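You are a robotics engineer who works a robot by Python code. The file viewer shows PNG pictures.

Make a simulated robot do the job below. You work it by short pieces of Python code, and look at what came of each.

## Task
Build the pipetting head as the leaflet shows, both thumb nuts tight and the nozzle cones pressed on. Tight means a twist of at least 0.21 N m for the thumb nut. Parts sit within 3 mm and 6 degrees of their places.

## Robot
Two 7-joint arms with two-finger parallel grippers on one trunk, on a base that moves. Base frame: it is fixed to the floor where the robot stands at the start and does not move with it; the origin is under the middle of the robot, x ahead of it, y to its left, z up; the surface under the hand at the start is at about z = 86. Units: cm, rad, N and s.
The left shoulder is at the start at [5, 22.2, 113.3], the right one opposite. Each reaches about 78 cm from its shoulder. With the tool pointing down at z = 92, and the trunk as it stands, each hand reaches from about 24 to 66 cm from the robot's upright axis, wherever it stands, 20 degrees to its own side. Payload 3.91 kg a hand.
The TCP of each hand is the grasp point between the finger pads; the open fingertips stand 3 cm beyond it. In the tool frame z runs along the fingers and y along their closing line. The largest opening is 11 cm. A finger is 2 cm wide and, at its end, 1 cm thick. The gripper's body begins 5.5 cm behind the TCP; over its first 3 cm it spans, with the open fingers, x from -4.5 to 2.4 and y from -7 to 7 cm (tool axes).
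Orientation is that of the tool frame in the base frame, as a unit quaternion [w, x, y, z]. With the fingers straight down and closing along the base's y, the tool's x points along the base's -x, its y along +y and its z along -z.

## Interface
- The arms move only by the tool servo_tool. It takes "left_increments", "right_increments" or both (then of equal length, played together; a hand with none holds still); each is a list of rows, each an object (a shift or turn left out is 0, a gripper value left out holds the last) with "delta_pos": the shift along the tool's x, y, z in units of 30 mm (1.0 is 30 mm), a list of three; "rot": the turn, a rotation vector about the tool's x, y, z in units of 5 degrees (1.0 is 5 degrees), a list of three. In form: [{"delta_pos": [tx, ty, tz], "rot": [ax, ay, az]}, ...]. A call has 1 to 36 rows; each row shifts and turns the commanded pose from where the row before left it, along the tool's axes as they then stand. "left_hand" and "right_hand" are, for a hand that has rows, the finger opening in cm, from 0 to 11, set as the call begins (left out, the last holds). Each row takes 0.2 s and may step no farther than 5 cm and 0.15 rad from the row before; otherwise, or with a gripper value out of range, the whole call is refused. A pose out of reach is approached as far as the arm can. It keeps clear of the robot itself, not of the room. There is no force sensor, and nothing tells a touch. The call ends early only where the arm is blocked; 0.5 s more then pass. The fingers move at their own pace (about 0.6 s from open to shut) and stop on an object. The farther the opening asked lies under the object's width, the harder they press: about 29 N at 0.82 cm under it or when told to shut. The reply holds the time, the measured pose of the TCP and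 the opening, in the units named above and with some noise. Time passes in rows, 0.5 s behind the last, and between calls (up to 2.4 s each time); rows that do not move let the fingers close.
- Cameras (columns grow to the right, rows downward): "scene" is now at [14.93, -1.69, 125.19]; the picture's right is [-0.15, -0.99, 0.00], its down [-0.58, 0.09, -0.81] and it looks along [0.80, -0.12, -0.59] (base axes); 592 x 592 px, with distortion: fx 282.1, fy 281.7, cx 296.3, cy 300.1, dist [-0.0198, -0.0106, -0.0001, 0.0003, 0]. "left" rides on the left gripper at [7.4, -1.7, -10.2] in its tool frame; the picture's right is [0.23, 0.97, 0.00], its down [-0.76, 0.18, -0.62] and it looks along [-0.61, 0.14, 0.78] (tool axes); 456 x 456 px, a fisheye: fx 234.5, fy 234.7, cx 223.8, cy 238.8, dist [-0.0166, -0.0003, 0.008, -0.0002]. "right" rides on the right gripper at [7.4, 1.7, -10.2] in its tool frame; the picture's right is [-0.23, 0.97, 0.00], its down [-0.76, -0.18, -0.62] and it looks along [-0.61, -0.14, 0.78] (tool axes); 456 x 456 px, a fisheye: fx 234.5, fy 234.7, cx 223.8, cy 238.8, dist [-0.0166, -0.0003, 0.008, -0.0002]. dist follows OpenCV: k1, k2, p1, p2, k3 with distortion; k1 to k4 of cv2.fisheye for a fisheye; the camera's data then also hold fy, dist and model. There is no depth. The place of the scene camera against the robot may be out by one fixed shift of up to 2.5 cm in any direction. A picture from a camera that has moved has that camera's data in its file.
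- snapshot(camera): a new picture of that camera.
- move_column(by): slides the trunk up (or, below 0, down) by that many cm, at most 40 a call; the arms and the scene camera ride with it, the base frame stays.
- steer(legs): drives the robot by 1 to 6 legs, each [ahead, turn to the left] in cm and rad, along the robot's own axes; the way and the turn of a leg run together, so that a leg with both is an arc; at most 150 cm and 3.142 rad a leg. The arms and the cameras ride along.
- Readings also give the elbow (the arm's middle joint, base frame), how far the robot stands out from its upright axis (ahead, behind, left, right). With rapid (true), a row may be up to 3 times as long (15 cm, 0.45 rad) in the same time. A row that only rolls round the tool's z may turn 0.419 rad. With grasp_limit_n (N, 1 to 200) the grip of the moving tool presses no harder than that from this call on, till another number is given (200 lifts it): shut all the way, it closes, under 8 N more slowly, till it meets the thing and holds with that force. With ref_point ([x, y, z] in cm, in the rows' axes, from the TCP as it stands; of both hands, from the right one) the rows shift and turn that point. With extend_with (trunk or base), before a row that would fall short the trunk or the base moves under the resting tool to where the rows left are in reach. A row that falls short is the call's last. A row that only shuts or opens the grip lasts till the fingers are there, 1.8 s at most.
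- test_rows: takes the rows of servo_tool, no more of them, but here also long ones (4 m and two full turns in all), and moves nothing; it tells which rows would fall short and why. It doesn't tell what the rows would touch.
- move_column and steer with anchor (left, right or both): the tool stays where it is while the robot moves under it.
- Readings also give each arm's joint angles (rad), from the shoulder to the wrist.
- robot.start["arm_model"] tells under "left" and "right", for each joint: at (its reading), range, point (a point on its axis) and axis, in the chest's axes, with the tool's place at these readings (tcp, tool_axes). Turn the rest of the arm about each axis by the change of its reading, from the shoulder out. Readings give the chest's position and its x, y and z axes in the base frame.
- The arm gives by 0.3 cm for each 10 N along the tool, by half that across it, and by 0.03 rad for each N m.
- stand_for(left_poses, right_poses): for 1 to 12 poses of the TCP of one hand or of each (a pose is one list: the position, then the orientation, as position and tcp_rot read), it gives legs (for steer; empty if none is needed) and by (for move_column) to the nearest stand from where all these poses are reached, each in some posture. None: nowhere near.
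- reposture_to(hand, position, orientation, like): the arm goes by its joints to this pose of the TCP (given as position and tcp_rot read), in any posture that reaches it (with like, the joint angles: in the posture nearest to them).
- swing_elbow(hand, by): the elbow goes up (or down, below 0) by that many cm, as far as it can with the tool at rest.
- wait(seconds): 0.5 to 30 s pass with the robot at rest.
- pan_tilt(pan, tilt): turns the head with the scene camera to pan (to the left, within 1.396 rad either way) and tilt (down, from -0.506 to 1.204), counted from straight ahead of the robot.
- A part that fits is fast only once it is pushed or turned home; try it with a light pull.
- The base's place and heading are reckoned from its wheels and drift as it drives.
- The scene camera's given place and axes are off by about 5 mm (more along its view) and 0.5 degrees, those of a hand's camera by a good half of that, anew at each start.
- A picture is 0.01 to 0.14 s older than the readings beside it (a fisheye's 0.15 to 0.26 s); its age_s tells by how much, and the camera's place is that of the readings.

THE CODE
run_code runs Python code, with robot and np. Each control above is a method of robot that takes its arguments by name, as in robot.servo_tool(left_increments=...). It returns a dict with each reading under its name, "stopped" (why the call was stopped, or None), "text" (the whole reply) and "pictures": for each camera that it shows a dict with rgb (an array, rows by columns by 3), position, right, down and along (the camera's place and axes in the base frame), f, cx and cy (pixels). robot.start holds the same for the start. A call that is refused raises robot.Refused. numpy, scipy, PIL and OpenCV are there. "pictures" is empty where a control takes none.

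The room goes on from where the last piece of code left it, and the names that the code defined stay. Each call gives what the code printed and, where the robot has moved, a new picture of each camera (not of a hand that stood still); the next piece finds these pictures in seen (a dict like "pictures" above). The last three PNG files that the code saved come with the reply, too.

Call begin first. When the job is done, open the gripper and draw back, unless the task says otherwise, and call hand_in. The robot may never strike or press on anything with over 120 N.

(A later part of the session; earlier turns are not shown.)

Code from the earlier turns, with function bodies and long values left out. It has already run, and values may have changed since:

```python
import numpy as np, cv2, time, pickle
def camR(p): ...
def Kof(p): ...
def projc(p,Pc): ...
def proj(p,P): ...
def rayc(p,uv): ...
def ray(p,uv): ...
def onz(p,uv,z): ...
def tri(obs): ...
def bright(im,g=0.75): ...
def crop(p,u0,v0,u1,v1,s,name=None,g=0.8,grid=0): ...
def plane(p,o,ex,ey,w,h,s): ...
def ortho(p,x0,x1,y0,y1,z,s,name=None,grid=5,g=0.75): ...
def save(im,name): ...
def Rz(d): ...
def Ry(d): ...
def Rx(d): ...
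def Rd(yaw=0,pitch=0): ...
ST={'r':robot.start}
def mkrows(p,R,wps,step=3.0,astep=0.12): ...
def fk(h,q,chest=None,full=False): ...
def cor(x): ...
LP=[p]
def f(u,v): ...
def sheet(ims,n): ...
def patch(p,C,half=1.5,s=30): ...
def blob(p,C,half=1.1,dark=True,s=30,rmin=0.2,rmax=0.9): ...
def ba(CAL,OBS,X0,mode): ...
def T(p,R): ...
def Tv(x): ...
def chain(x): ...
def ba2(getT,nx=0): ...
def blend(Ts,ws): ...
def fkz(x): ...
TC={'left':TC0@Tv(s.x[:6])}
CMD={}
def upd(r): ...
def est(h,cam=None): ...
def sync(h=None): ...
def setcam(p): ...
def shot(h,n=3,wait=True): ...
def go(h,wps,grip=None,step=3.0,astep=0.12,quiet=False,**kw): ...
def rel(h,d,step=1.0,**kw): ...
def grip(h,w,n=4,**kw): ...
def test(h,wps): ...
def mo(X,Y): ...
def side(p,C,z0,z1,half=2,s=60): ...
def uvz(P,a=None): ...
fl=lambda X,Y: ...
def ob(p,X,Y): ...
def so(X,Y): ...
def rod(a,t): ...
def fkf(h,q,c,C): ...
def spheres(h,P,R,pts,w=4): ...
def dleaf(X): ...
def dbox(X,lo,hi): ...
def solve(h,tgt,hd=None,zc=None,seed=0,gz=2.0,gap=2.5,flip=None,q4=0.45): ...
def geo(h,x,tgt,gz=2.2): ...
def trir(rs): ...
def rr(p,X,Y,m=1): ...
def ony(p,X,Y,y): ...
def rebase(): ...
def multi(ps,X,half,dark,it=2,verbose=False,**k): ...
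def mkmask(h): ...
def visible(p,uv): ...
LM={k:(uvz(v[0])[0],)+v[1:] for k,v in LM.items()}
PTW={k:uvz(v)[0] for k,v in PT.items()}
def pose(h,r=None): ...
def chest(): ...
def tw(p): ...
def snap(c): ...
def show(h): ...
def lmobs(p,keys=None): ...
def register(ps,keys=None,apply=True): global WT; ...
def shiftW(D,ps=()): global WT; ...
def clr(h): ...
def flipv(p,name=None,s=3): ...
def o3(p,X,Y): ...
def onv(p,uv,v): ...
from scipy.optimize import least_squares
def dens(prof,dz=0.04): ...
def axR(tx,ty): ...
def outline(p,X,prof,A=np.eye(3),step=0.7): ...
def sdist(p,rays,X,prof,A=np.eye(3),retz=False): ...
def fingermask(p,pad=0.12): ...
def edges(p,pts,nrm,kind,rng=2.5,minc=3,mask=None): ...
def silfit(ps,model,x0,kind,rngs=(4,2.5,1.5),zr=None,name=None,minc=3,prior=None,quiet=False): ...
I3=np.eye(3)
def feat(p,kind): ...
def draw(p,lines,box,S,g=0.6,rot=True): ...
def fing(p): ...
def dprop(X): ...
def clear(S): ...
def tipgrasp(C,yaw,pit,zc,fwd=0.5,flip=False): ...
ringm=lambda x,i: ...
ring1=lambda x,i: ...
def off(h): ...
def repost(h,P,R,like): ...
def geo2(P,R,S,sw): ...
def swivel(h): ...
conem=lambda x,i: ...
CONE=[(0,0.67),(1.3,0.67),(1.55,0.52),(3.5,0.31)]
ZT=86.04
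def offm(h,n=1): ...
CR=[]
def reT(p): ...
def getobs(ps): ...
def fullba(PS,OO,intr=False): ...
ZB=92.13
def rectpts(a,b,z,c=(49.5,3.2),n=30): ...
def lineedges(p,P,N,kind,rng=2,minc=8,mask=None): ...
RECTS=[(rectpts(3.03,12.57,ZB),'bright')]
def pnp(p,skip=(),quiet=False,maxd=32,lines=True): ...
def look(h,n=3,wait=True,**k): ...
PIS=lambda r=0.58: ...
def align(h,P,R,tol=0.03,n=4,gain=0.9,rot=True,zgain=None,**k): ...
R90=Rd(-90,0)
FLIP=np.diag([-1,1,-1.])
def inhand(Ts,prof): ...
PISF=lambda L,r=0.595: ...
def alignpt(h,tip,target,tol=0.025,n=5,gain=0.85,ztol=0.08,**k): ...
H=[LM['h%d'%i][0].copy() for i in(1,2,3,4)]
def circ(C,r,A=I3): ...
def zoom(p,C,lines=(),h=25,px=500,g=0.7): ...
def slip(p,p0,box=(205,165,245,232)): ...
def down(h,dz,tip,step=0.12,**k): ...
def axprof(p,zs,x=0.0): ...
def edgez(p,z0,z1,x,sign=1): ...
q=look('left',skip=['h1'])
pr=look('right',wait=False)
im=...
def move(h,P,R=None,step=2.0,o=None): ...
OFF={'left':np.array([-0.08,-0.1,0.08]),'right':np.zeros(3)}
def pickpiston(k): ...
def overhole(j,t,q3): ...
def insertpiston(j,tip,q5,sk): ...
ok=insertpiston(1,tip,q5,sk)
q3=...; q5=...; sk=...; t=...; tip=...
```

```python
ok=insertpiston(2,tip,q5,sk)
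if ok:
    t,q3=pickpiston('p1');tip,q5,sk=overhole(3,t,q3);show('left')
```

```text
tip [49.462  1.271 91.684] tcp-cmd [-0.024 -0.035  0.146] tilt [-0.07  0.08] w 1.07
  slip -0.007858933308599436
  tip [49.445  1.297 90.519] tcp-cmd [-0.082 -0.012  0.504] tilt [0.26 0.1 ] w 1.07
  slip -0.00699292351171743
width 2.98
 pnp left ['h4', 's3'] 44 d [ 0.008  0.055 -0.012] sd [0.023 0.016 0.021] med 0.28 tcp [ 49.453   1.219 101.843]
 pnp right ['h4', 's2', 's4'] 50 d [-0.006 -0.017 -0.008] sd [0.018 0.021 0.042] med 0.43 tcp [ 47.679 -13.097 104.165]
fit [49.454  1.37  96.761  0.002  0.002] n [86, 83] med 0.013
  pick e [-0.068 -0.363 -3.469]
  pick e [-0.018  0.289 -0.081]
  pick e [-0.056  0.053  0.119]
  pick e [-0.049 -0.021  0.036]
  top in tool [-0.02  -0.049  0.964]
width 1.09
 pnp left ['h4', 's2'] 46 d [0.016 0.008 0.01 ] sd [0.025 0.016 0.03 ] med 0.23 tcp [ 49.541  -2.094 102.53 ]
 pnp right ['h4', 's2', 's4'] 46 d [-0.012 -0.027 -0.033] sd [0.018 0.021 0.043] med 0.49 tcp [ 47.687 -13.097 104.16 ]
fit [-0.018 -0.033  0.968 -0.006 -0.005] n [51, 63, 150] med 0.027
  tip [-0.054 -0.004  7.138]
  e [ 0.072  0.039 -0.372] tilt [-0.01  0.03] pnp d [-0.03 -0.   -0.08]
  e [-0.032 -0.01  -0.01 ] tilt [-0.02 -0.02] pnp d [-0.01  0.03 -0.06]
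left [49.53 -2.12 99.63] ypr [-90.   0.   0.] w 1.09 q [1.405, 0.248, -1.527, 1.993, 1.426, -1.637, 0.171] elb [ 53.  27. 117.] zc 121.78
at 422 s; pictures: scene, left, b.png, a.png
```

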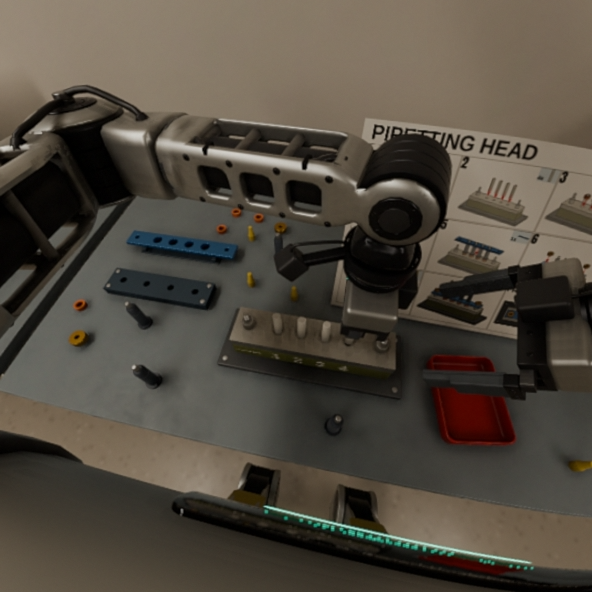

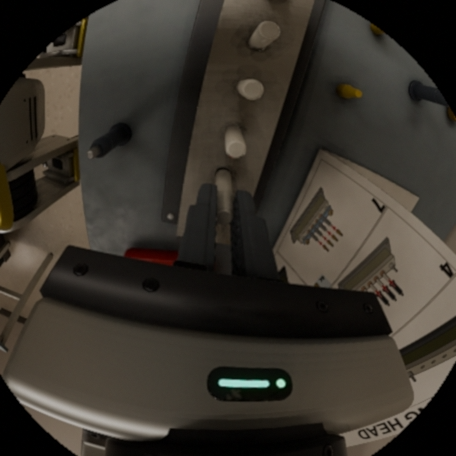

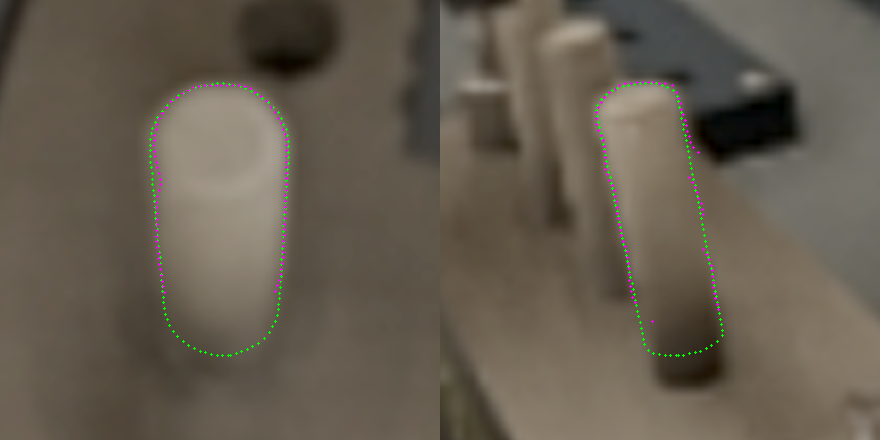

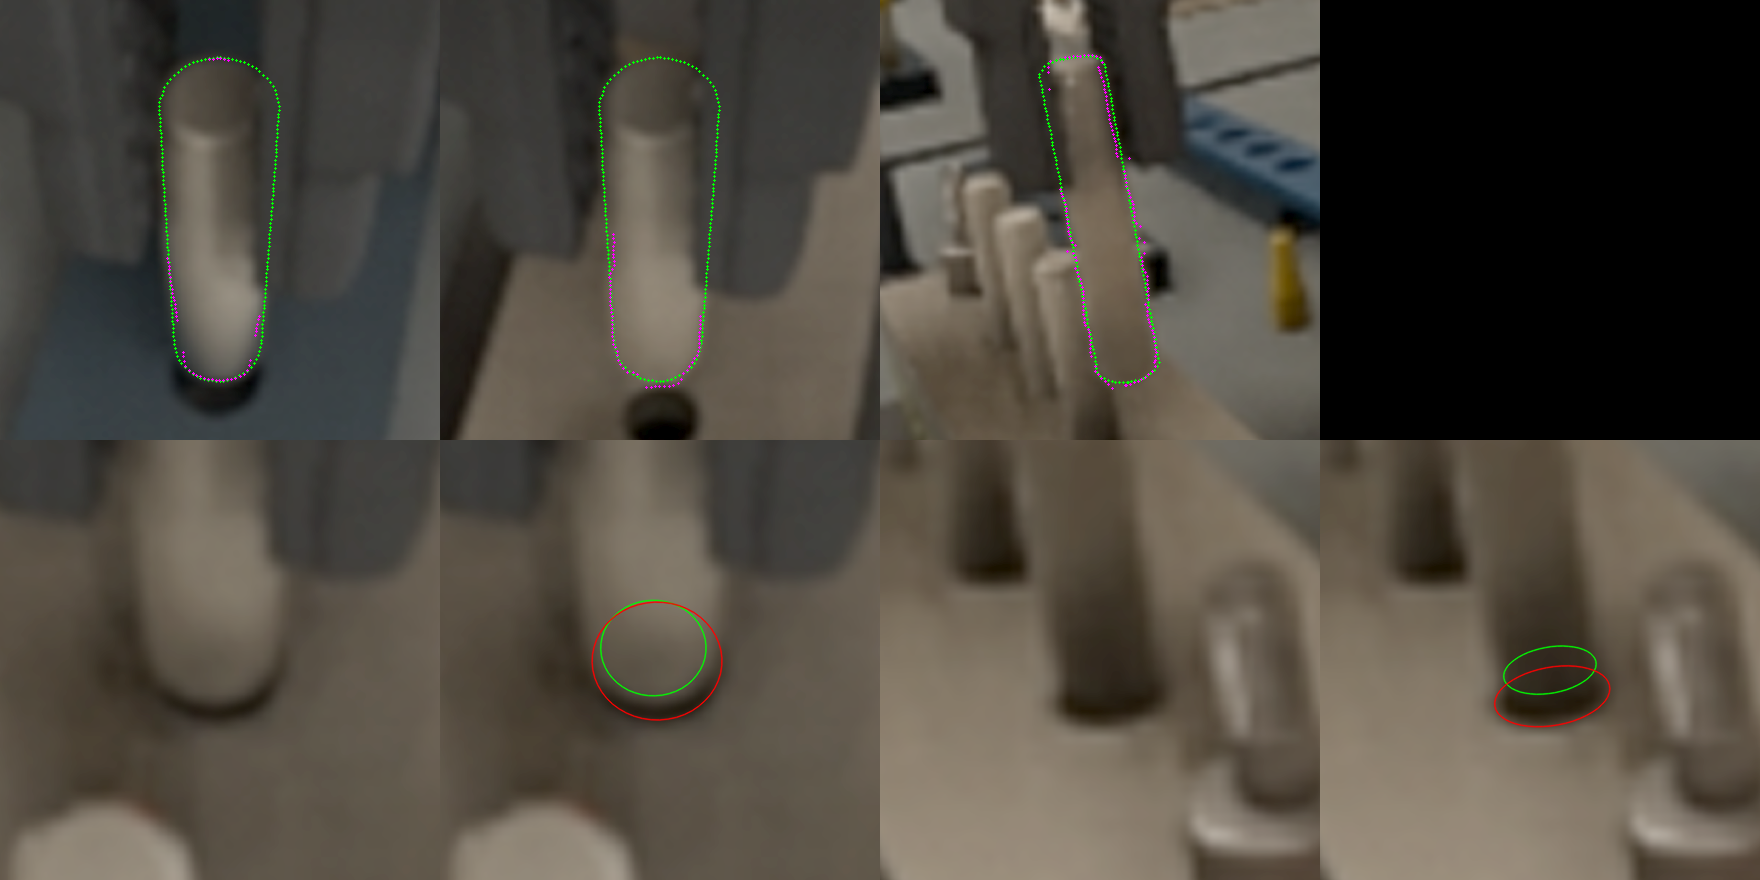

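```python
ok=insertpiston(3,tip,q5,sk)
if ok:
    HK={k:LM.pop(k) for k in('h1','h2','h3','h4')}
    PV=[]
    for w in [([50,3.2,104],Rd(-45,0)),([51,3.2,104],Rd(0,0)),([49.5,6,104],Rd(-90,0))]:
        go('left',[w],quiet=True);PV.append(look('left'))
    pr=look('right',wait=False);ims=[];PTOP=[]
    for j in range(4):
        x,im=silfit(PV+[pr],lambda x,i:(x[:3],PIS(0.595),axR(x[3],x[4])),np.r_[H[j][:2],96.75,0,0],'any',zr=(-3.8,0),name='ret',minc=3,rngs=(2,1.5),prior=[0,0,0,1,1]);ims+=im;PTOP.append(x[:3])
    save(cv2.resize(sheet(ims,4),None,fx=0.7,fy=0.7),'a.png')
```

```text
tip [49.472 -2.201 91.752] tcp-cmd [-0.112  0.01   0.201] tilt [ 0.01 -0.  ] w 1.09
  slip -0.0029138725227163542
  tip [49.541 -2.211 90.557] tcp-cmd [-0.034  0.026  0.597] tilt [-0.06 -0.21] w 1.09
  slip -0.03456917568507456
width 3.01
 pnp left [] 40 d [ 0.001  0.035 -0.041] sd [0.04  0.016 0.029] med 0.12 tcp [ 49.466  -2.122 101.657]
 pnp right ['s2', 's4'] 50 d [-0.007 -0.055 -0.037] sd [0.018 0.021 0.044] med 0.52 tcp [ 47.683 -13.087 104.159]
fit [49.497 -2.205 96.782  0.006 -0.005] n [89, 103] med 0.011
 pnp left ['s1'] 60 d [ 0.022  0.074 -0.073] sd [0.022 0.023 0.02 ] med 0.26 tcp [ 49.884   3.31  104.054]
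 pnp left ['s1', 's2'] 67 d [-0.018 -0.014 -0.027] sd [0.018 0.028 0.02 ] med 0.25 tcp [ 50.9     3.216 104.128]
 pnp left ['s1', 's3'] 45 d [-0.024  0.029 -0.119] sd [0.022 0.018 0.036] med 0.18 tcp [ 49.481   6.003 104.052]
 pnp right ['s2', 's4'] 51 d [-0.001 -0.085 -0.076] sd [0.018 0.022 0.044] med 0.44 tcp [ 47.684 -13.109 104.163]
fit [49.44   8.658 96.703 -0.003 -0.006] n [61, 71, 64, 61] med 0.016
fit [49.449  5.021 96.718 -0.006  0.001] n [69, 68, 76, 80] med 0.018
fit [49.463  1.361 96.72   0.01  -0.002] n [50, 68, 84, 71] med 0.015
fit [49.492 -2.169 96.767  0.001  0.017] n [53, 64, 85, 104] med 0.013
at 439 s; pictures: scene, left, b.png, a.png
```

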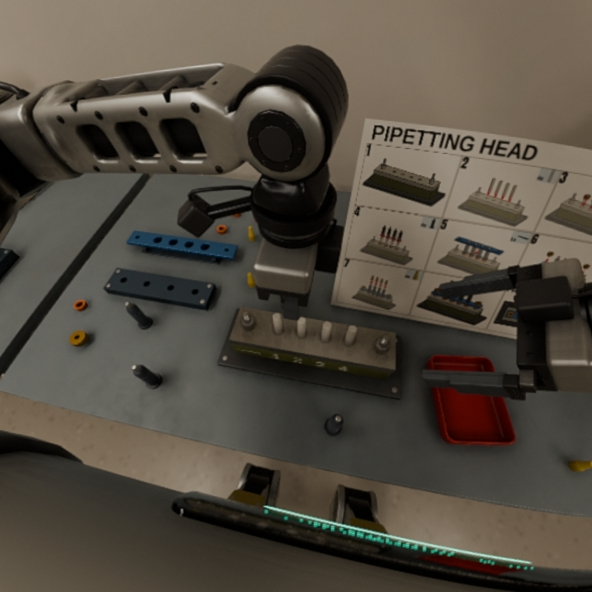

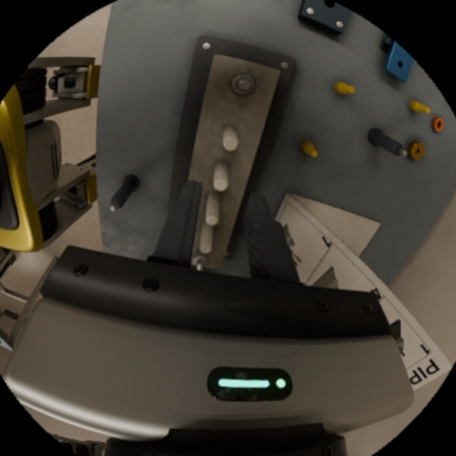

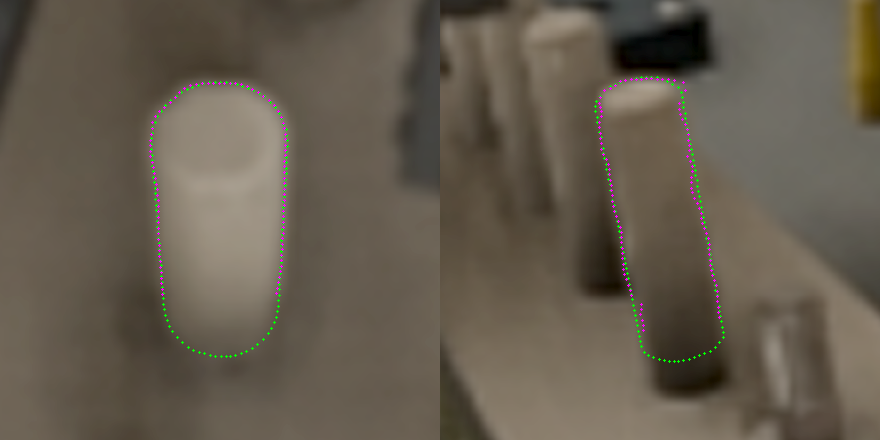

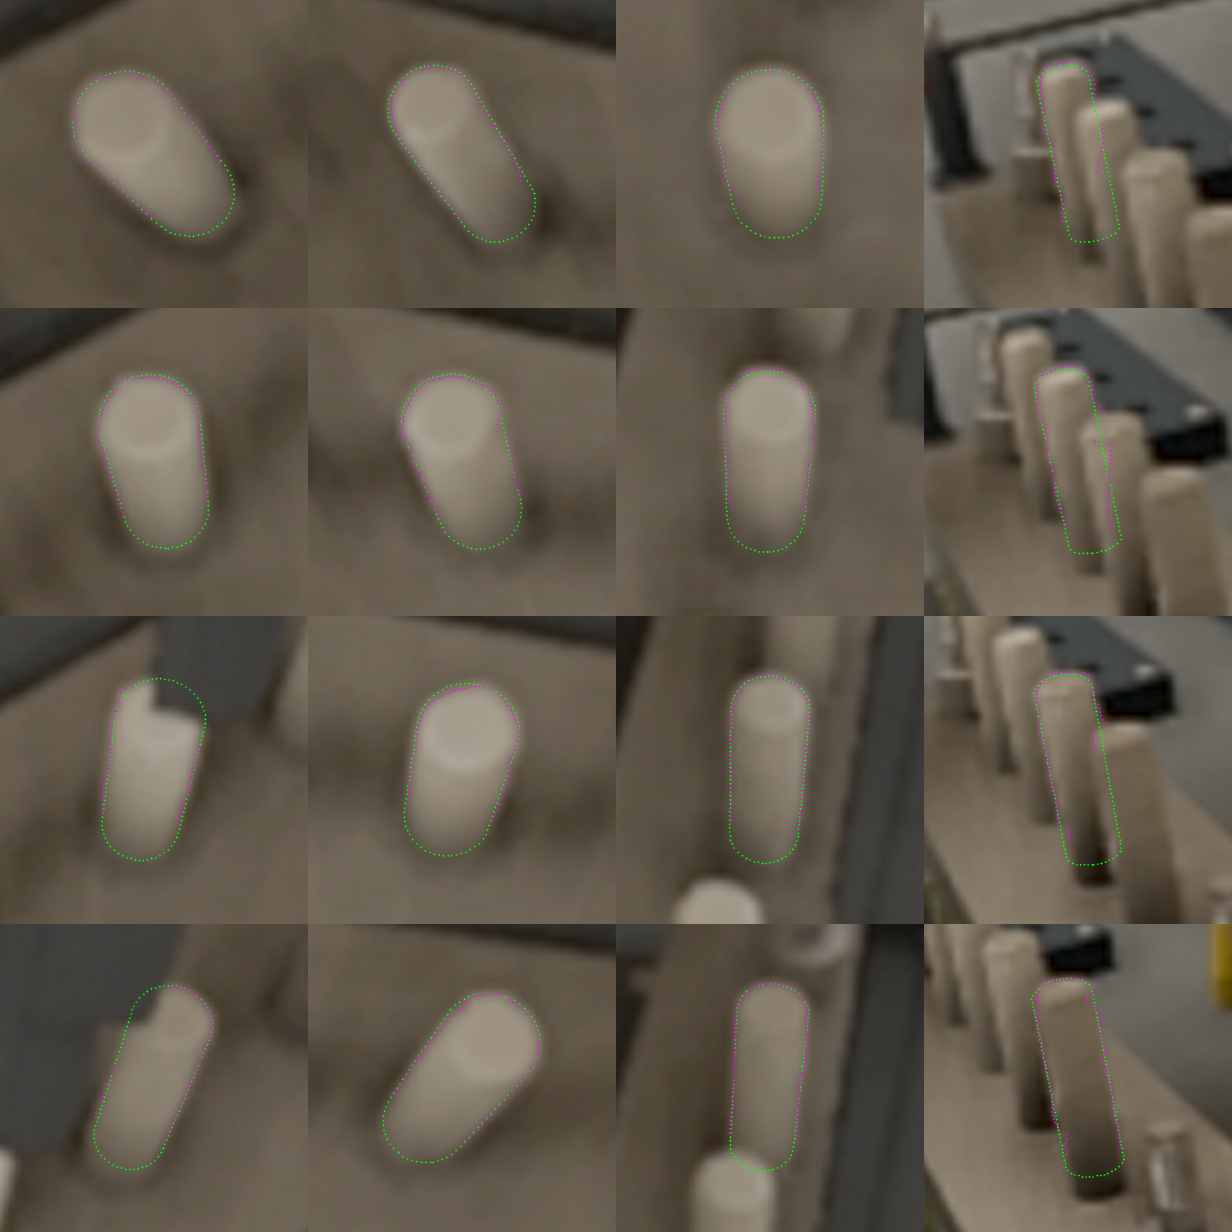

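```python
CYL={}
for k in('coneA','coneB'):
    x=silfit(PV+CR[1:9:2],lambda x,i:(np.r_[x[:2],x[2]],CONE,I3),np.r_[PTW[k][:2],ZT],'chroma');PTW[k]=x;CYL[k]=(x,CONE,None,'chroma')
for j in range(4): CYL['P%d'%j]=(np.r_[PTOP[j][:2],96.73],PIS(0.595),(-2.5,0),'bright')
lib9=r'''
def pnp(p,skip=(),quiet=False,maxd=32,lines=True):
    T0=p.setdefault('T0',p['T'].copy());m=cv2.dilate(fingermask(p),np.ones((7,7),np.uint8));x=np.zeros(6);tc=TC[p['h']]
    if HELD.get(p['h']) is not None:
        X,prof=HELD[p['h']];pts,_=outline(p,(p['T']@np.r_[X,1])[:3],prof,p['T'][:3,:3]@FLIP)
        m2=np.zeros_like(m);cv2.fillPoly(m2,[np.round(pts).astype(np.int32)],1);m|=cv2.dilate(m2,np.ones((7,7),np.uint8))
    for it in range(2):
        ob=[];cy=[]
        for k,(X,half,dark) in LM.items():
            if k in skip or np.linalg.norm(X-p['position'])>maxd:continue
            uv=proj(p,X)[0]
            if not(5<uv[0]<450 and 5<uv[1]<450) or m[int(uv[1]),int(uv[0])]:continue
            b=blob(p,X,half,dark,rmin=0.52 if dark else 0.29,rmax=0.66 if dark else 0.47)
            if b and np.linalg.norm(b[2]-X)<(0.5 if it==0 else 0.15):ob.append((k,X,b[0]))
        for k,(X,prof,zr,kind) in CYL.items():
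            if k in skip or np.linalg.norm(X-p['position'])>maxd-4:continue
            uv=proj(p,X)[0]
            if not(5<uv[0]<450 and 5<uv[1]<300):continue
            pts,n=outline(p,X,prof,I3,step=1.5)
            if zr is not None:
                z=sdist(p,ray(p,pts),X,prof,I3,True);kk=(z>=zr[0])&(z<=zr[1]);pts,n=pts[kk],n[kk]
            if len(pts)<5:continue
            E,_=edges(p,pts,n,kind,3.0 if it==0 else 1.3,5,m)
            if len(E)>8:cy.append((k,X,prof,rayc(p,E),np.linalg.norm(X-p['position'])/234))
        L=[lineedges(p,P,N,kind,3.5 if it==0 else 1.5,8,m) for (P,N),kind in RECTS] if lines else []
        L=[l for l in L if len(l[0])]
        def res(x):
            M=T0@Tv(x)@tc;r=[x/[.07,.07,.08,.0015,.0015,.0015]]
            for k,X,uv in ob:r.append((projc(p,(X-M[:3,3])@M[:3,:3])[0]-uv)/0.15)
            for P,N,E,n in L:r.append(((projc(p,(P-M[:3,3])@M[:3,:3])-E)*n).sum(1)/0.35)
            for k,X,prof,rc,sc in cy:r.append(sdist({'position':M[:3,3]},rc@M[:3,:3].T,X,prof)/sc/0.7)
            return np.concatenate(r)
        def rho(z):
            r=np.array([np.log1p(z/2)*2,1/(1+z/2),-1/(1+z/2)**2/2]);r[0,:6]=z[:6];r[1,:6]=1;r[2,:6]=0;return r
        s=least_squares(res,x,loss=rho if it else 'soft_l1',x_scale=[1,1,1,.02,.02,.02]);x=s.x
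        p['T']=T0@Tv(x);setcam(p)
    sd=np.sqrt(np.diag(np.linalg.inv(s.jac.T@s.jac)))
    if not quiet:print(' pnp',p['h'],[o[0] for o in ob+cy],sum(len(l[0]) for l in L),'d',(p['T']-T0)[:3,3].round(3),'sd',sd[:3].round(3),'med %.2f'%np.median(abs(s.fun[6:])) if len(s.fun)>6 else '','tcp',p['T'][:3,3].round(3))
    return p
HELD={}
'''
open('lib9.py','w').write(lib9); exec(lib9)
for p in PV: pnp(p)
def pickflat(h,X,prof,yaw,zt,opening,force,kind='chroma',ztravel=103,zlook=3.5,pit=0,zr=None,z0=ZT,fwd=0.5):
    "grip a part that stands at X; zt: height of the fingertips over its foot"
    R=Rd(yaw,pit);X=np.r_[X[:2],z0]
    def tgt(X): return np.r_[X[:2],z0+zt+3] if pit==0 else tipgrasp(X,yaw,pit,z0+zt,fwd)[0]
    P=tgt(X);zz=max(ztravel,P[2]+zlook)
    go(h,[(np.r_[CMD[h][0][:2],max(zz,CMD[h][0][2])],None),(np.r_[P[:2],zz],R),(P+[0,0,zlook]-OFF[h],R)],step=2.5,quiet=True,grip=opening)
    for k,st in enumerate((0.7,0.3,0.3,0)):
        q=look(h,quiet=True)
        x,im=silfit([q],lambda x,i:(np.r_[x[:2],z0],prof,I3),X[:2],kind,zr=zr,minc=4,quiet=True,rngs=(5,3,1.5) if k==0 else (3,1.5),name='ret');X=np.r_[x,z0]
        e=tgt(X)-q['T'][:3,3];print('  pick e',e.round(3),'part',x)
        if st==0 or(np.abs(e[:2]).max()<0.07 and abs(e[2])<0.1):break
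        if k==0:
            if np.abs(e[:2]).max()>0.25: rel(h,[e[0],e[1],0],step=0.5,quiet=True);e[:2]=0
            rel(h,e+[0,0,0.05],step=st,quiet=True)
        else: rel(h,e*0.7,step=st,quiet=True)
    t=(X-q['T'][:3,3])@q['T'][:3,:3];print('  foot in tool',t)
    grip(h,0,n=8,grasp_limit_n=force);q2=shot(h);ST['zc']=CMD[h][0][2];ST['zest']=(q['T'][2,3]+q2['T'][2,3])/2
    rel(h,[0,0,2.0],step=0.4,quiet=True);q3=shot(h)
    return t,q3,im[0]
RING=[(0,0.97),(0.05,1.02),(0.95,1.02),(1.0,0.97)]
t,q3,im=pickflat('left',PTW['ringC'],RING,-60,0.22,3.6,15);show('left')
save(np.hstack([im,draw(q3,[],np.array([185,150,273,238]),5)]),'a.png')
```

```text
fit [61.246 17.132 86.181] n [66, 69, 73, 39, 0, 69, 0] med 0.035
fit [59.7    8.263 86.121] n [68, 19, 65, 68, 64, 34, 67] med 0.037
 pnp left ['s1', 'P0', 'P1', 'P3'] 60 d [ 0.029  0.058 -0.069] sd [0.016 0.015 0.02 ] med 0.25 tcp [ 49.891   3.293 104.059]
 pnp left ['s1', 's2', 'P0', 'P1', 'P2', 'P3'] 67 d [-0.003  0.008 -0.017] sd [0.015 0.013 0.018] med 0.26 tcp [ 50.916   3.238 104.139]
 pnp left ['s1', 's3', 'P0', 'P1', 'P2', 'P3'] 45 d [-0.025  0.023 -0.132] sd [0.018 0.014 0.023] med 0.20 tcp [ 49.479   5.997 104.038]
  pick e [-0.294 -0.206 -3.42 ] part [49.963 48.033]
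  pick e [ 0.02  -0.033 -0.327] part [49.997 47.941]
  pick e [-0.001  0.102  0.033] part [49.971 47.964]
  pick e [-0.005  0.009  0.053] part [49.955 47.966]
  foot in tool [-0.     0.006  3.167]
width 1.91
left [49.94 47.91 91.24] ypr [-60.2   0.3  -0. ] w 1.91 q [1.061, 1.644, -1.473, 1.819, 1.499, -1.166, -0.852] elb [ 24.  51. 122.] zc 121.5
at 454 s; pictures: scene, left, a.png
```

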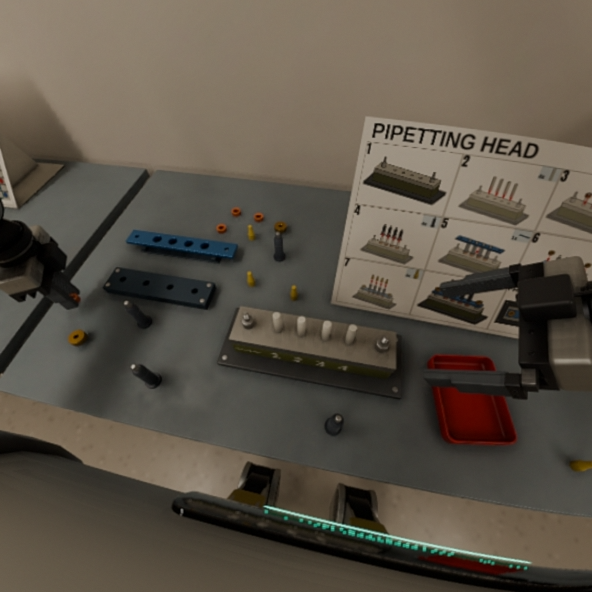

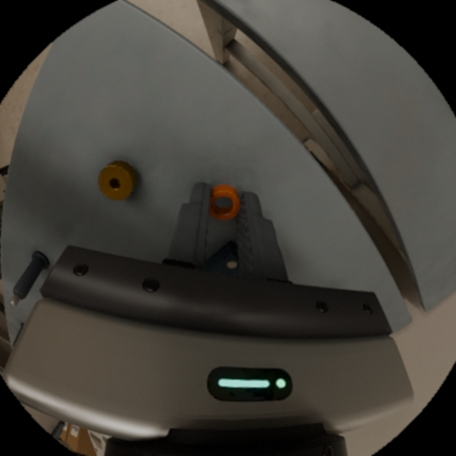

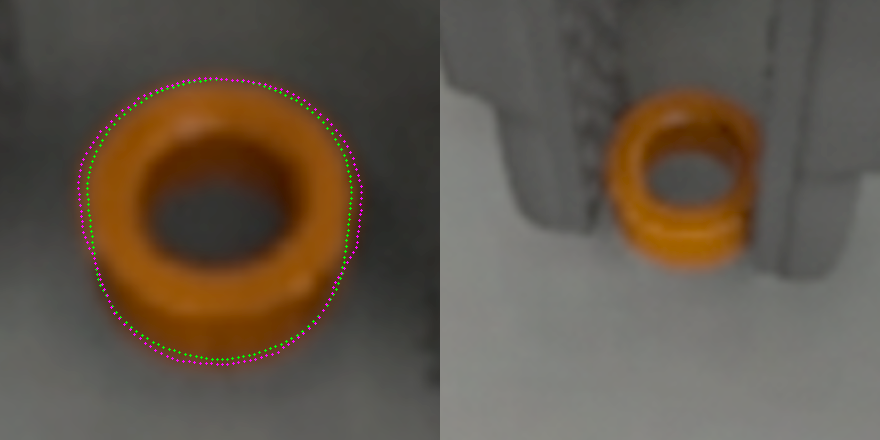

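```python
rel('left',[0,0,13],step=2.0,quiet=True)
go('left',[([52,25,104],Rd(-80,0)),([49.45,8.66,104],R90),(np.array([49.45,8.66,101.6])-OFF['left'],R90)],step=2.0,quiet=True)
HELD['left']=(t,RING)
q4=look('left');pr=look('right',wait=False)
x,im=silfit([q3,q4,pr],inhand([q3['T'],q4['T'],q4['T']],lambda x:[(0,x[5]-0.05),(0.05,x[5]),(x[6]-0.05,x[5]),(x[6],x[5]-0.05)]),[t[0],0,t[2],0,0,1.03,1.0],'chroma',rngs=(2.5,1.5,1.2),name='ret',minc=4,prior=[0.3,0.6,0.3,3,5,0,0.3])
save(np.vstack([np.hstack(im),np.hstack([zoom(q4,PTOP[0]+[0,0,1],h=35,px=440),zoom(pr,PTOP[0]+[0,0,1.5],h=25,px=440),crop(LP[0],88,226,108,244,22)[:440,:440] if False else im[0]*0])]),'a.png');print(q4['w'])
```

```text
pnp left ['s1', 's3', 'r1', 'r3', 'P1', 'P2'] 29 d [-0.055  0.072 -0.073] sd [0.017 0.014 0.025] med 0.25 tcp [ 49.245   8.79  101.473]
 pnp right ['s2', 's4', 'P3'] 53 d [-0.042 -0.05  -0.034] sd [0.019 0.021 0.045] med 0.43 tcp [ 47.665 -13.094 104.149]
fit [-0.081  0.01   3.22  -0.142  0.051  1.024  1.007] n [65, 67, 57] med 0.013
1.91
at 462 s; pictures: scene, left, a.png
```

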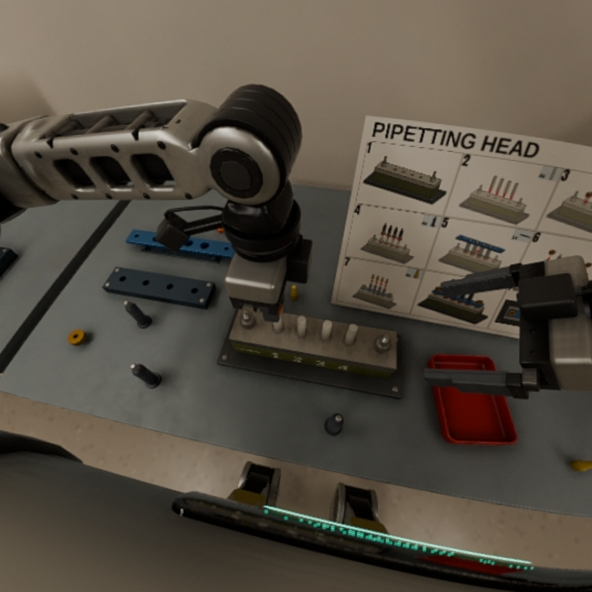

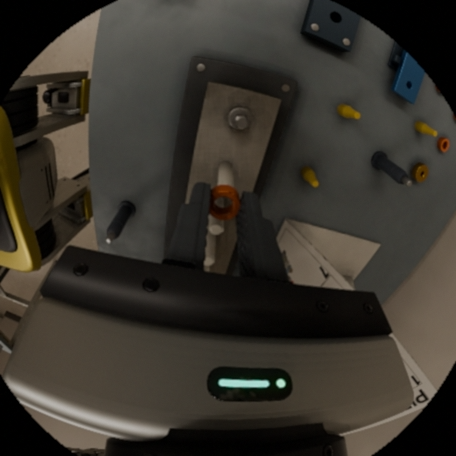

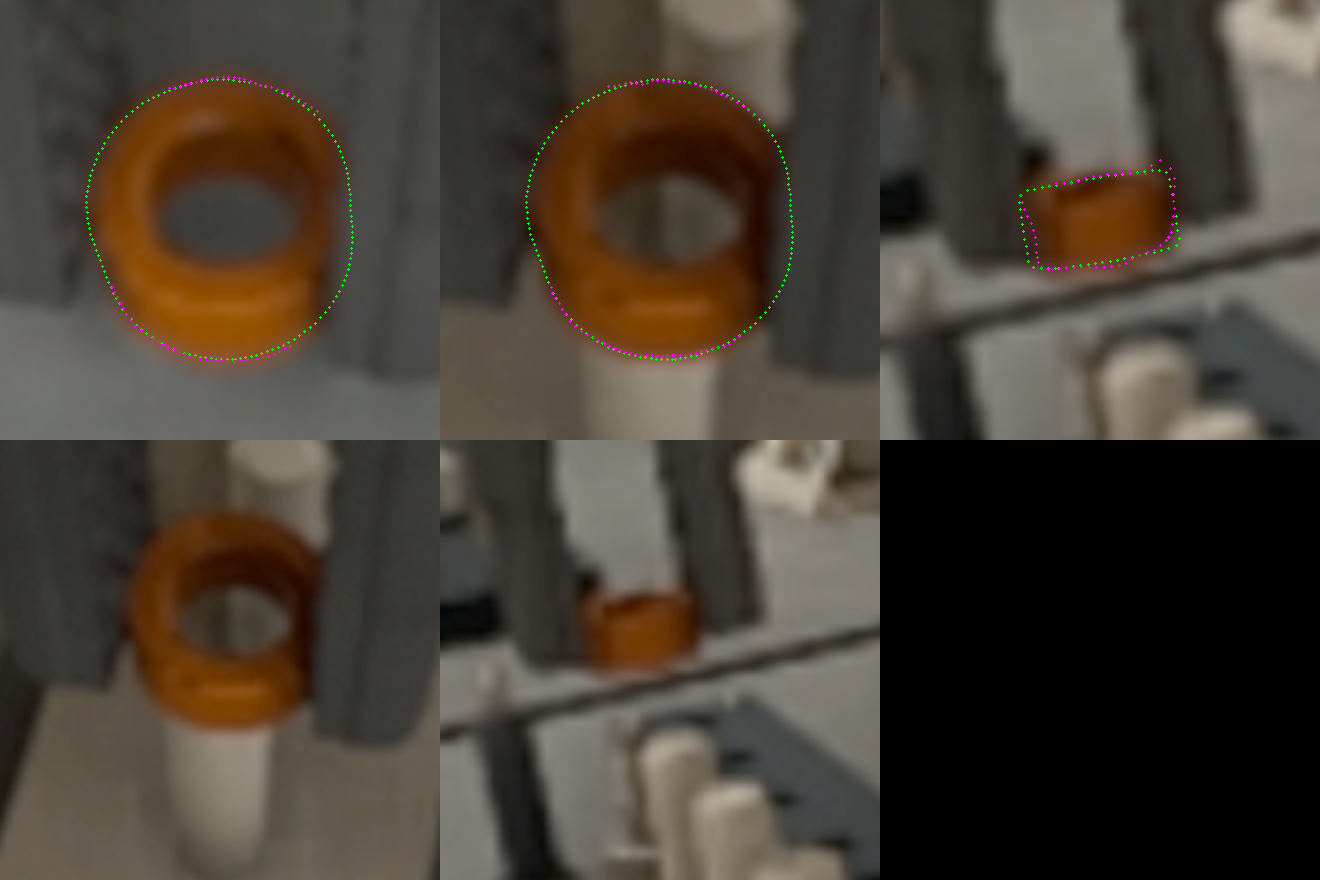

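```python
def fithand(views,Ts,prof,t,kind,prior=(0.3,0.6,0.3,12,20),zr=None,minc=4):
    x,im=silfit(views,inhand(Ts,lambda x:prof),[t[0],0,t[2],0,0],kind,rngs=(2.5,1.5,1.2),name='ret',minc=minc,prior=list(prior),zr=zr);return x,im
x,im=fithand([q3,q4,pr],[q3['T'],q4['T'],q4['T']],RING,t,'chroma')
tip=x[:3].copy()
PT_=[np.r_[p[:2],96.73] for p in PTOP]
def overpin(tip,q4,target,sk,r1,r2,im=(),gap=0.3,hh=22):
    rel('left',target+[0,0,gap+0.35]-(q4['T']@np.r_[tip,1])[:3],step=0.6,quiet=True)
    q5=alignpt('left',tip,target+[0,0,gap],skip=sk,tol=0.045,ztol=0.13,gain=0.7);pr=look('right',wait=False,quiet=True,skip=sk)
    b_=(q5['T']@np.r_[tip,1])[:3];L=[(circ(b_,r1),(0,255,0)),(circ(target,r2),(255,0,0))]
    row=[zoom(q5,target,h=hh+8,px=440),zoom(q5,target,L,h=hh+8,px=440),zoom(pr,target+[0,0,0.5],h=hh,px=440),zoom(pr,target+[0,0,0.5],L,h=hh,px=440)]
    save(sheet(row+list(im),4),'a.png');return q5
q5=overpin(tip,q4,PT_[0],['P0'],0.97,0.48,im)
```

```text
fit [-0.091  0.024  3.219 -0.163  0.017] n [64, 66, 57] med 0.015
  e [-0.121 -0.071 -0.378] tilt [ 0.05 -0.31] pnp d [-0.06  0.08 -0.01]
  e [-0.139  0.025 -0.11 ] tilt [-0.01 -0.33] pnp d [ 0.01  0.08 -0.08]
  e [ 0.068 -0.046 -0.092] tilt [-0.05  0.18] pnp d [-0.03  0.06 -0.05]
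  e [ 0.062 -0.042 -0.097] tilt [-0.05  0.16] pnp d [-0.02  0.06 -0.05]
  e [-0.079  0.094  0.05 ] tilt [-0.01  0.14] pnp d [-0.05  0.03 -0.06]
  e [0.054 0.009 0.048] tilt [-0.04  0.14] pnp d [-0.01  0.09 -0.1 ]
at 468 s; pictures: scene, left, a.png
```

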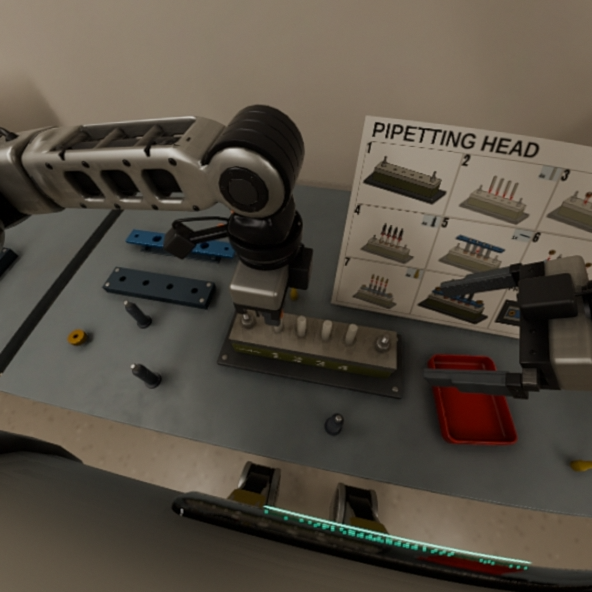

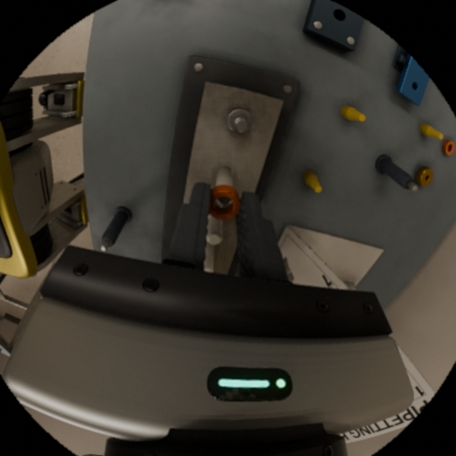

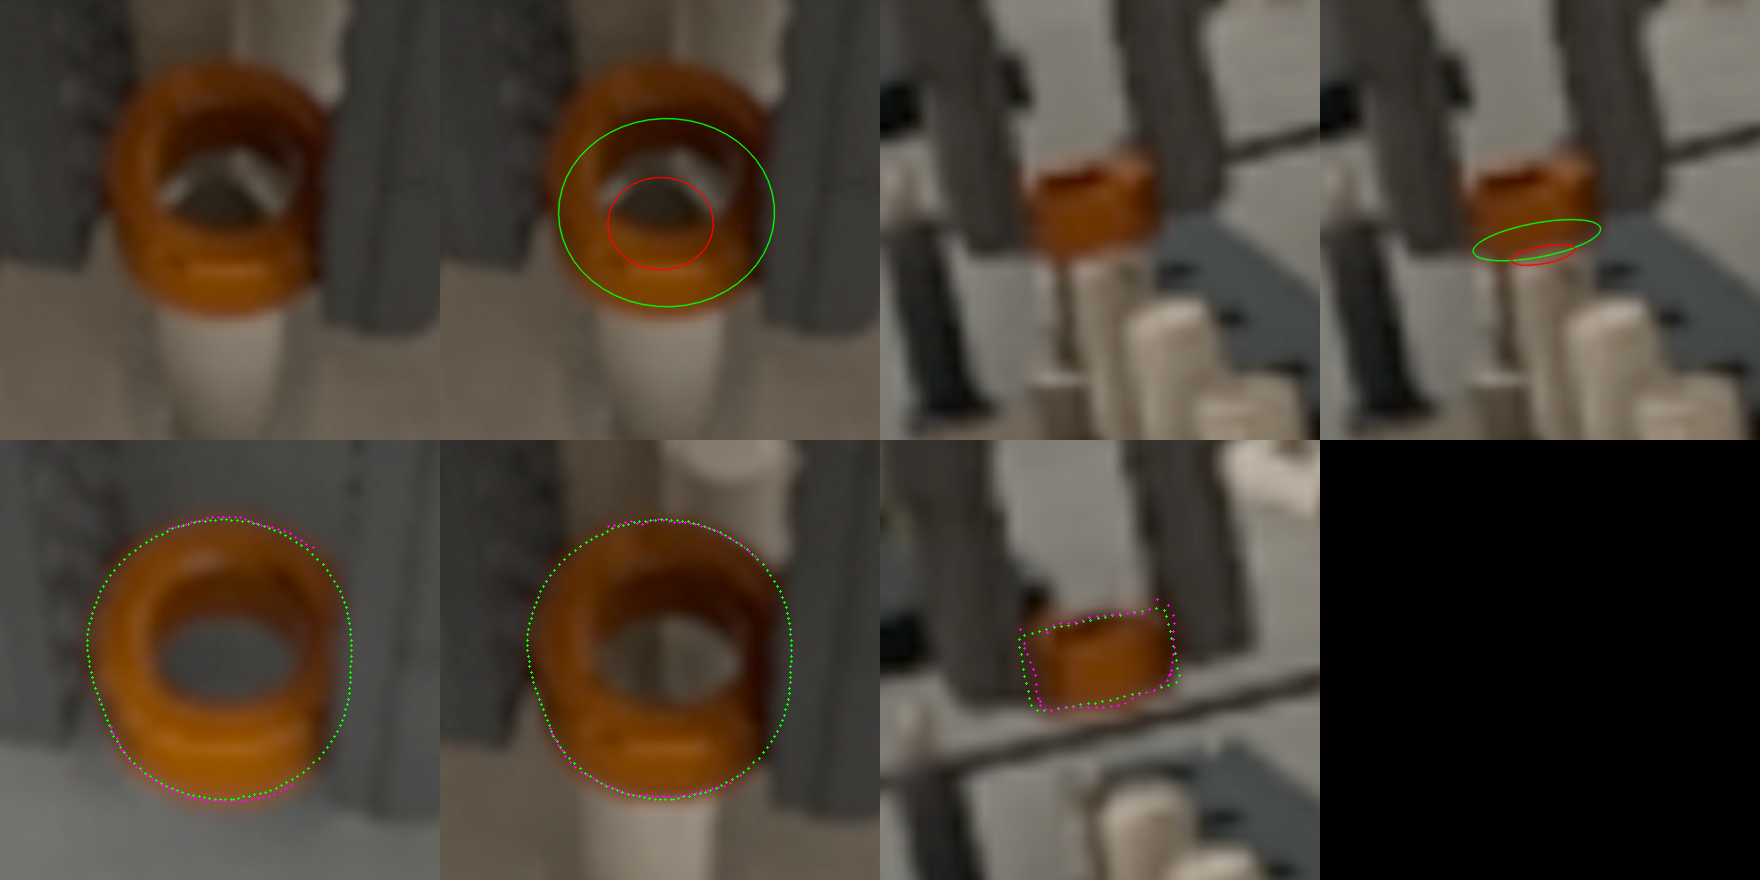

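```python
def fithand(views,Ts,prof,t,kind,zr=None,minc=4):
    m=inhand(Ts,lambda x:prof)
    x,im=silfit(views,lambda x,i:m(np.r_[x,0,0],i),[t[0],0,t[2]],kind,rngs=(2.5,1.5,1.2),name='ret',minc=minc,zr=zr);return x,im
x,im=fithand([q3,q4,pr],[q3['T'],q4['T'],q4['T']],RING,t,'chroma');tip=x.copy()
def heldxy(p,prof,tip,kind,zr=None):
    m=inhand([p['T']],lambda x:prof)
    return silfit([p],lambda x,i:m(np.r_[x,tip[2],0,0],i),tip[:2],kind,rngs=(3,1.5),minc=4,quiet=True,zr=zr)
q5=alignpt('left',tip,PT_[0]+[0,0,0.25],skip=['P0'],tol=0.05,ztol=0.13,gain=0.7,n=3)
print(heldxy(q5,RING,tip,'chroma'),(q5['T'][:3,3]-CMD['left'][0]))
q6=down('left',0.7,tip,skip=['P0']);print(heldxy(q6,RING,tip,'chroma'));pr=look('right',wait=False,quiet=True)
B3=np.array([185,160,265,240])
save(np.hstack([draw(q5,[],B3,6),draw(q6,[],B3,6),zoom(pr,PT_[0],h=24,px=480)]),'a.png')
```

```text
fit [-0.011  0.021  3.193] n [65, 67, 56] med 0.019
  e [ 0.048 -0.072 -0.026] tilt [-0.04  0.14] pnp d [-0.01  0.09 -0.11]
  e [ 0.053 -0.071 -0.024] tilt [0.01 0.14] pnp d [-0.04  0.09 -0.13]
  e [ 0.029  0.031 -0.029] tilt [0.02 0.12] pnp d [-0.05  0.08 -0.11]
[-0.009  0.03 ] [-0.232  0.021  0.03 ]
  tip [49.581  8.616 96.258] tcp-cmd [-0.056  0.008 -0.021] tilt [-0.11  0.16] w 1.91
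[-0.014  0.041]
at 472 s; pictures: scene, left, a.png
```

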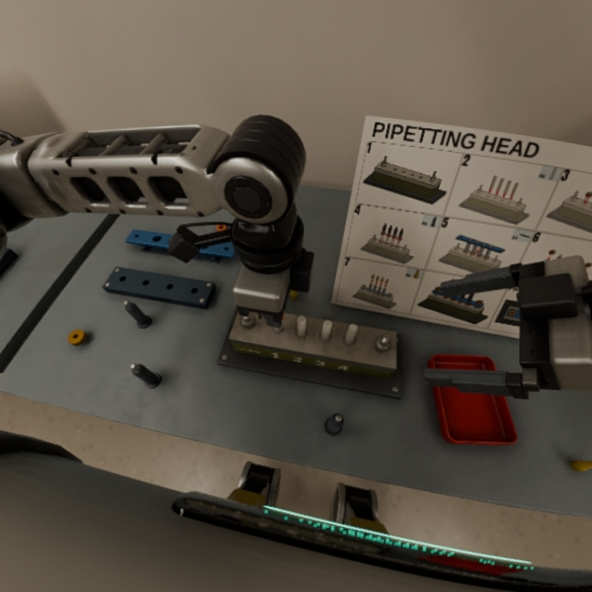

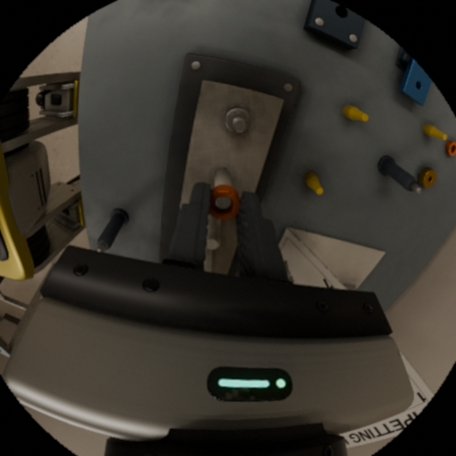

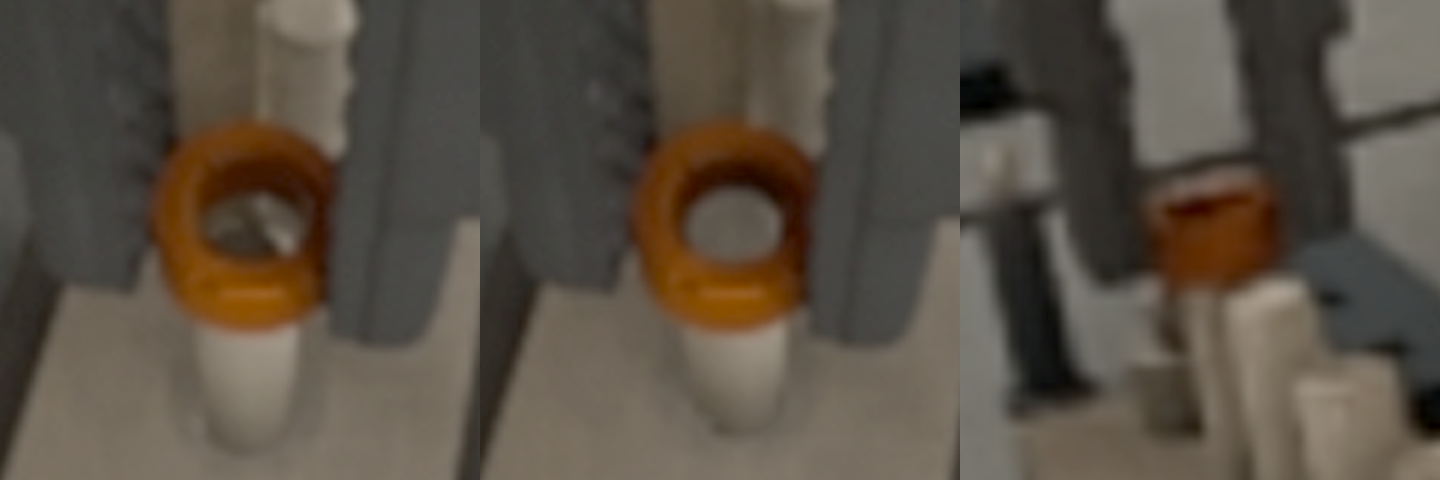

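```python
def slide(tip,axis,zend,prof,kind,sk,push=0.3,dz=1.2,maxoff=0.45,zr=None):
    q=None
    for i in range(10):
        q=q or look('left',quiet=True,skip=sk)
        tp=(q['T']@np.r_[tip,1])[:3];rem=tp[2]-zend
        d=min(dz,rem-0.25) if rem>0.45 else rem+push
        e=np.clip((axis[:2]-tp[:2])*0.6,-0.1,0.1);e[np.abs(e)<0.025]=0
        rel('left',[e[0],e[1],-d],step=0.25 if rem>0.45 else 0.12,quiet=True);q=look('left',quiet=True,skip=sk)
        o=q['T'][:3,3]-CMD['left'][0]
        print('  tip',(q['T']@np.r_[tip,1])[:3].round(3),'tcp-cmd',o.round(3),'held',heldxy(q,prof,tip,kind,zr).round(3),'w',q['w'])
        if rem<=0.45 or o[2]>maxoff:break
    return q
q=slide(tip,H[0],ZB,RING,'chroma',['P0']);pr=look('right',wait=False,quiet=True)
save(np.hstack([draw(q,[],B3+[0,0,0,0],6),zoom(pr,H[0]+[0,0,1.5],h=30,px=480)]),'a.png')
```

```text
tip [49.433  8.573 95.205] tcp-cmd [-0.159 -0.037  0.127] held [-0.015  0.024] w 1.91
  tip [49.474  8.688 93.925] tcp-cmd [-0.156  0.078  0.046] held [-0.001 -0.009] w 1.91
  tip [49.477  8.561 92.673] tcp-cmd [-0.152 -0.009 -0.005] held [-0.011 -0.017] w 1.91
  tip [49.484  8.565 92.456] tcp-cmd [-0.147 -0.031  0.07 ] held [-0.012 -0.019] w 1.91
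  tip [49.491  8.634 92.225] tcp-cmd [-0.143  0.008  0.466] held [-0.009 -0.015] w 1.91
at 481 s; pictures: scene, left, a.png
```

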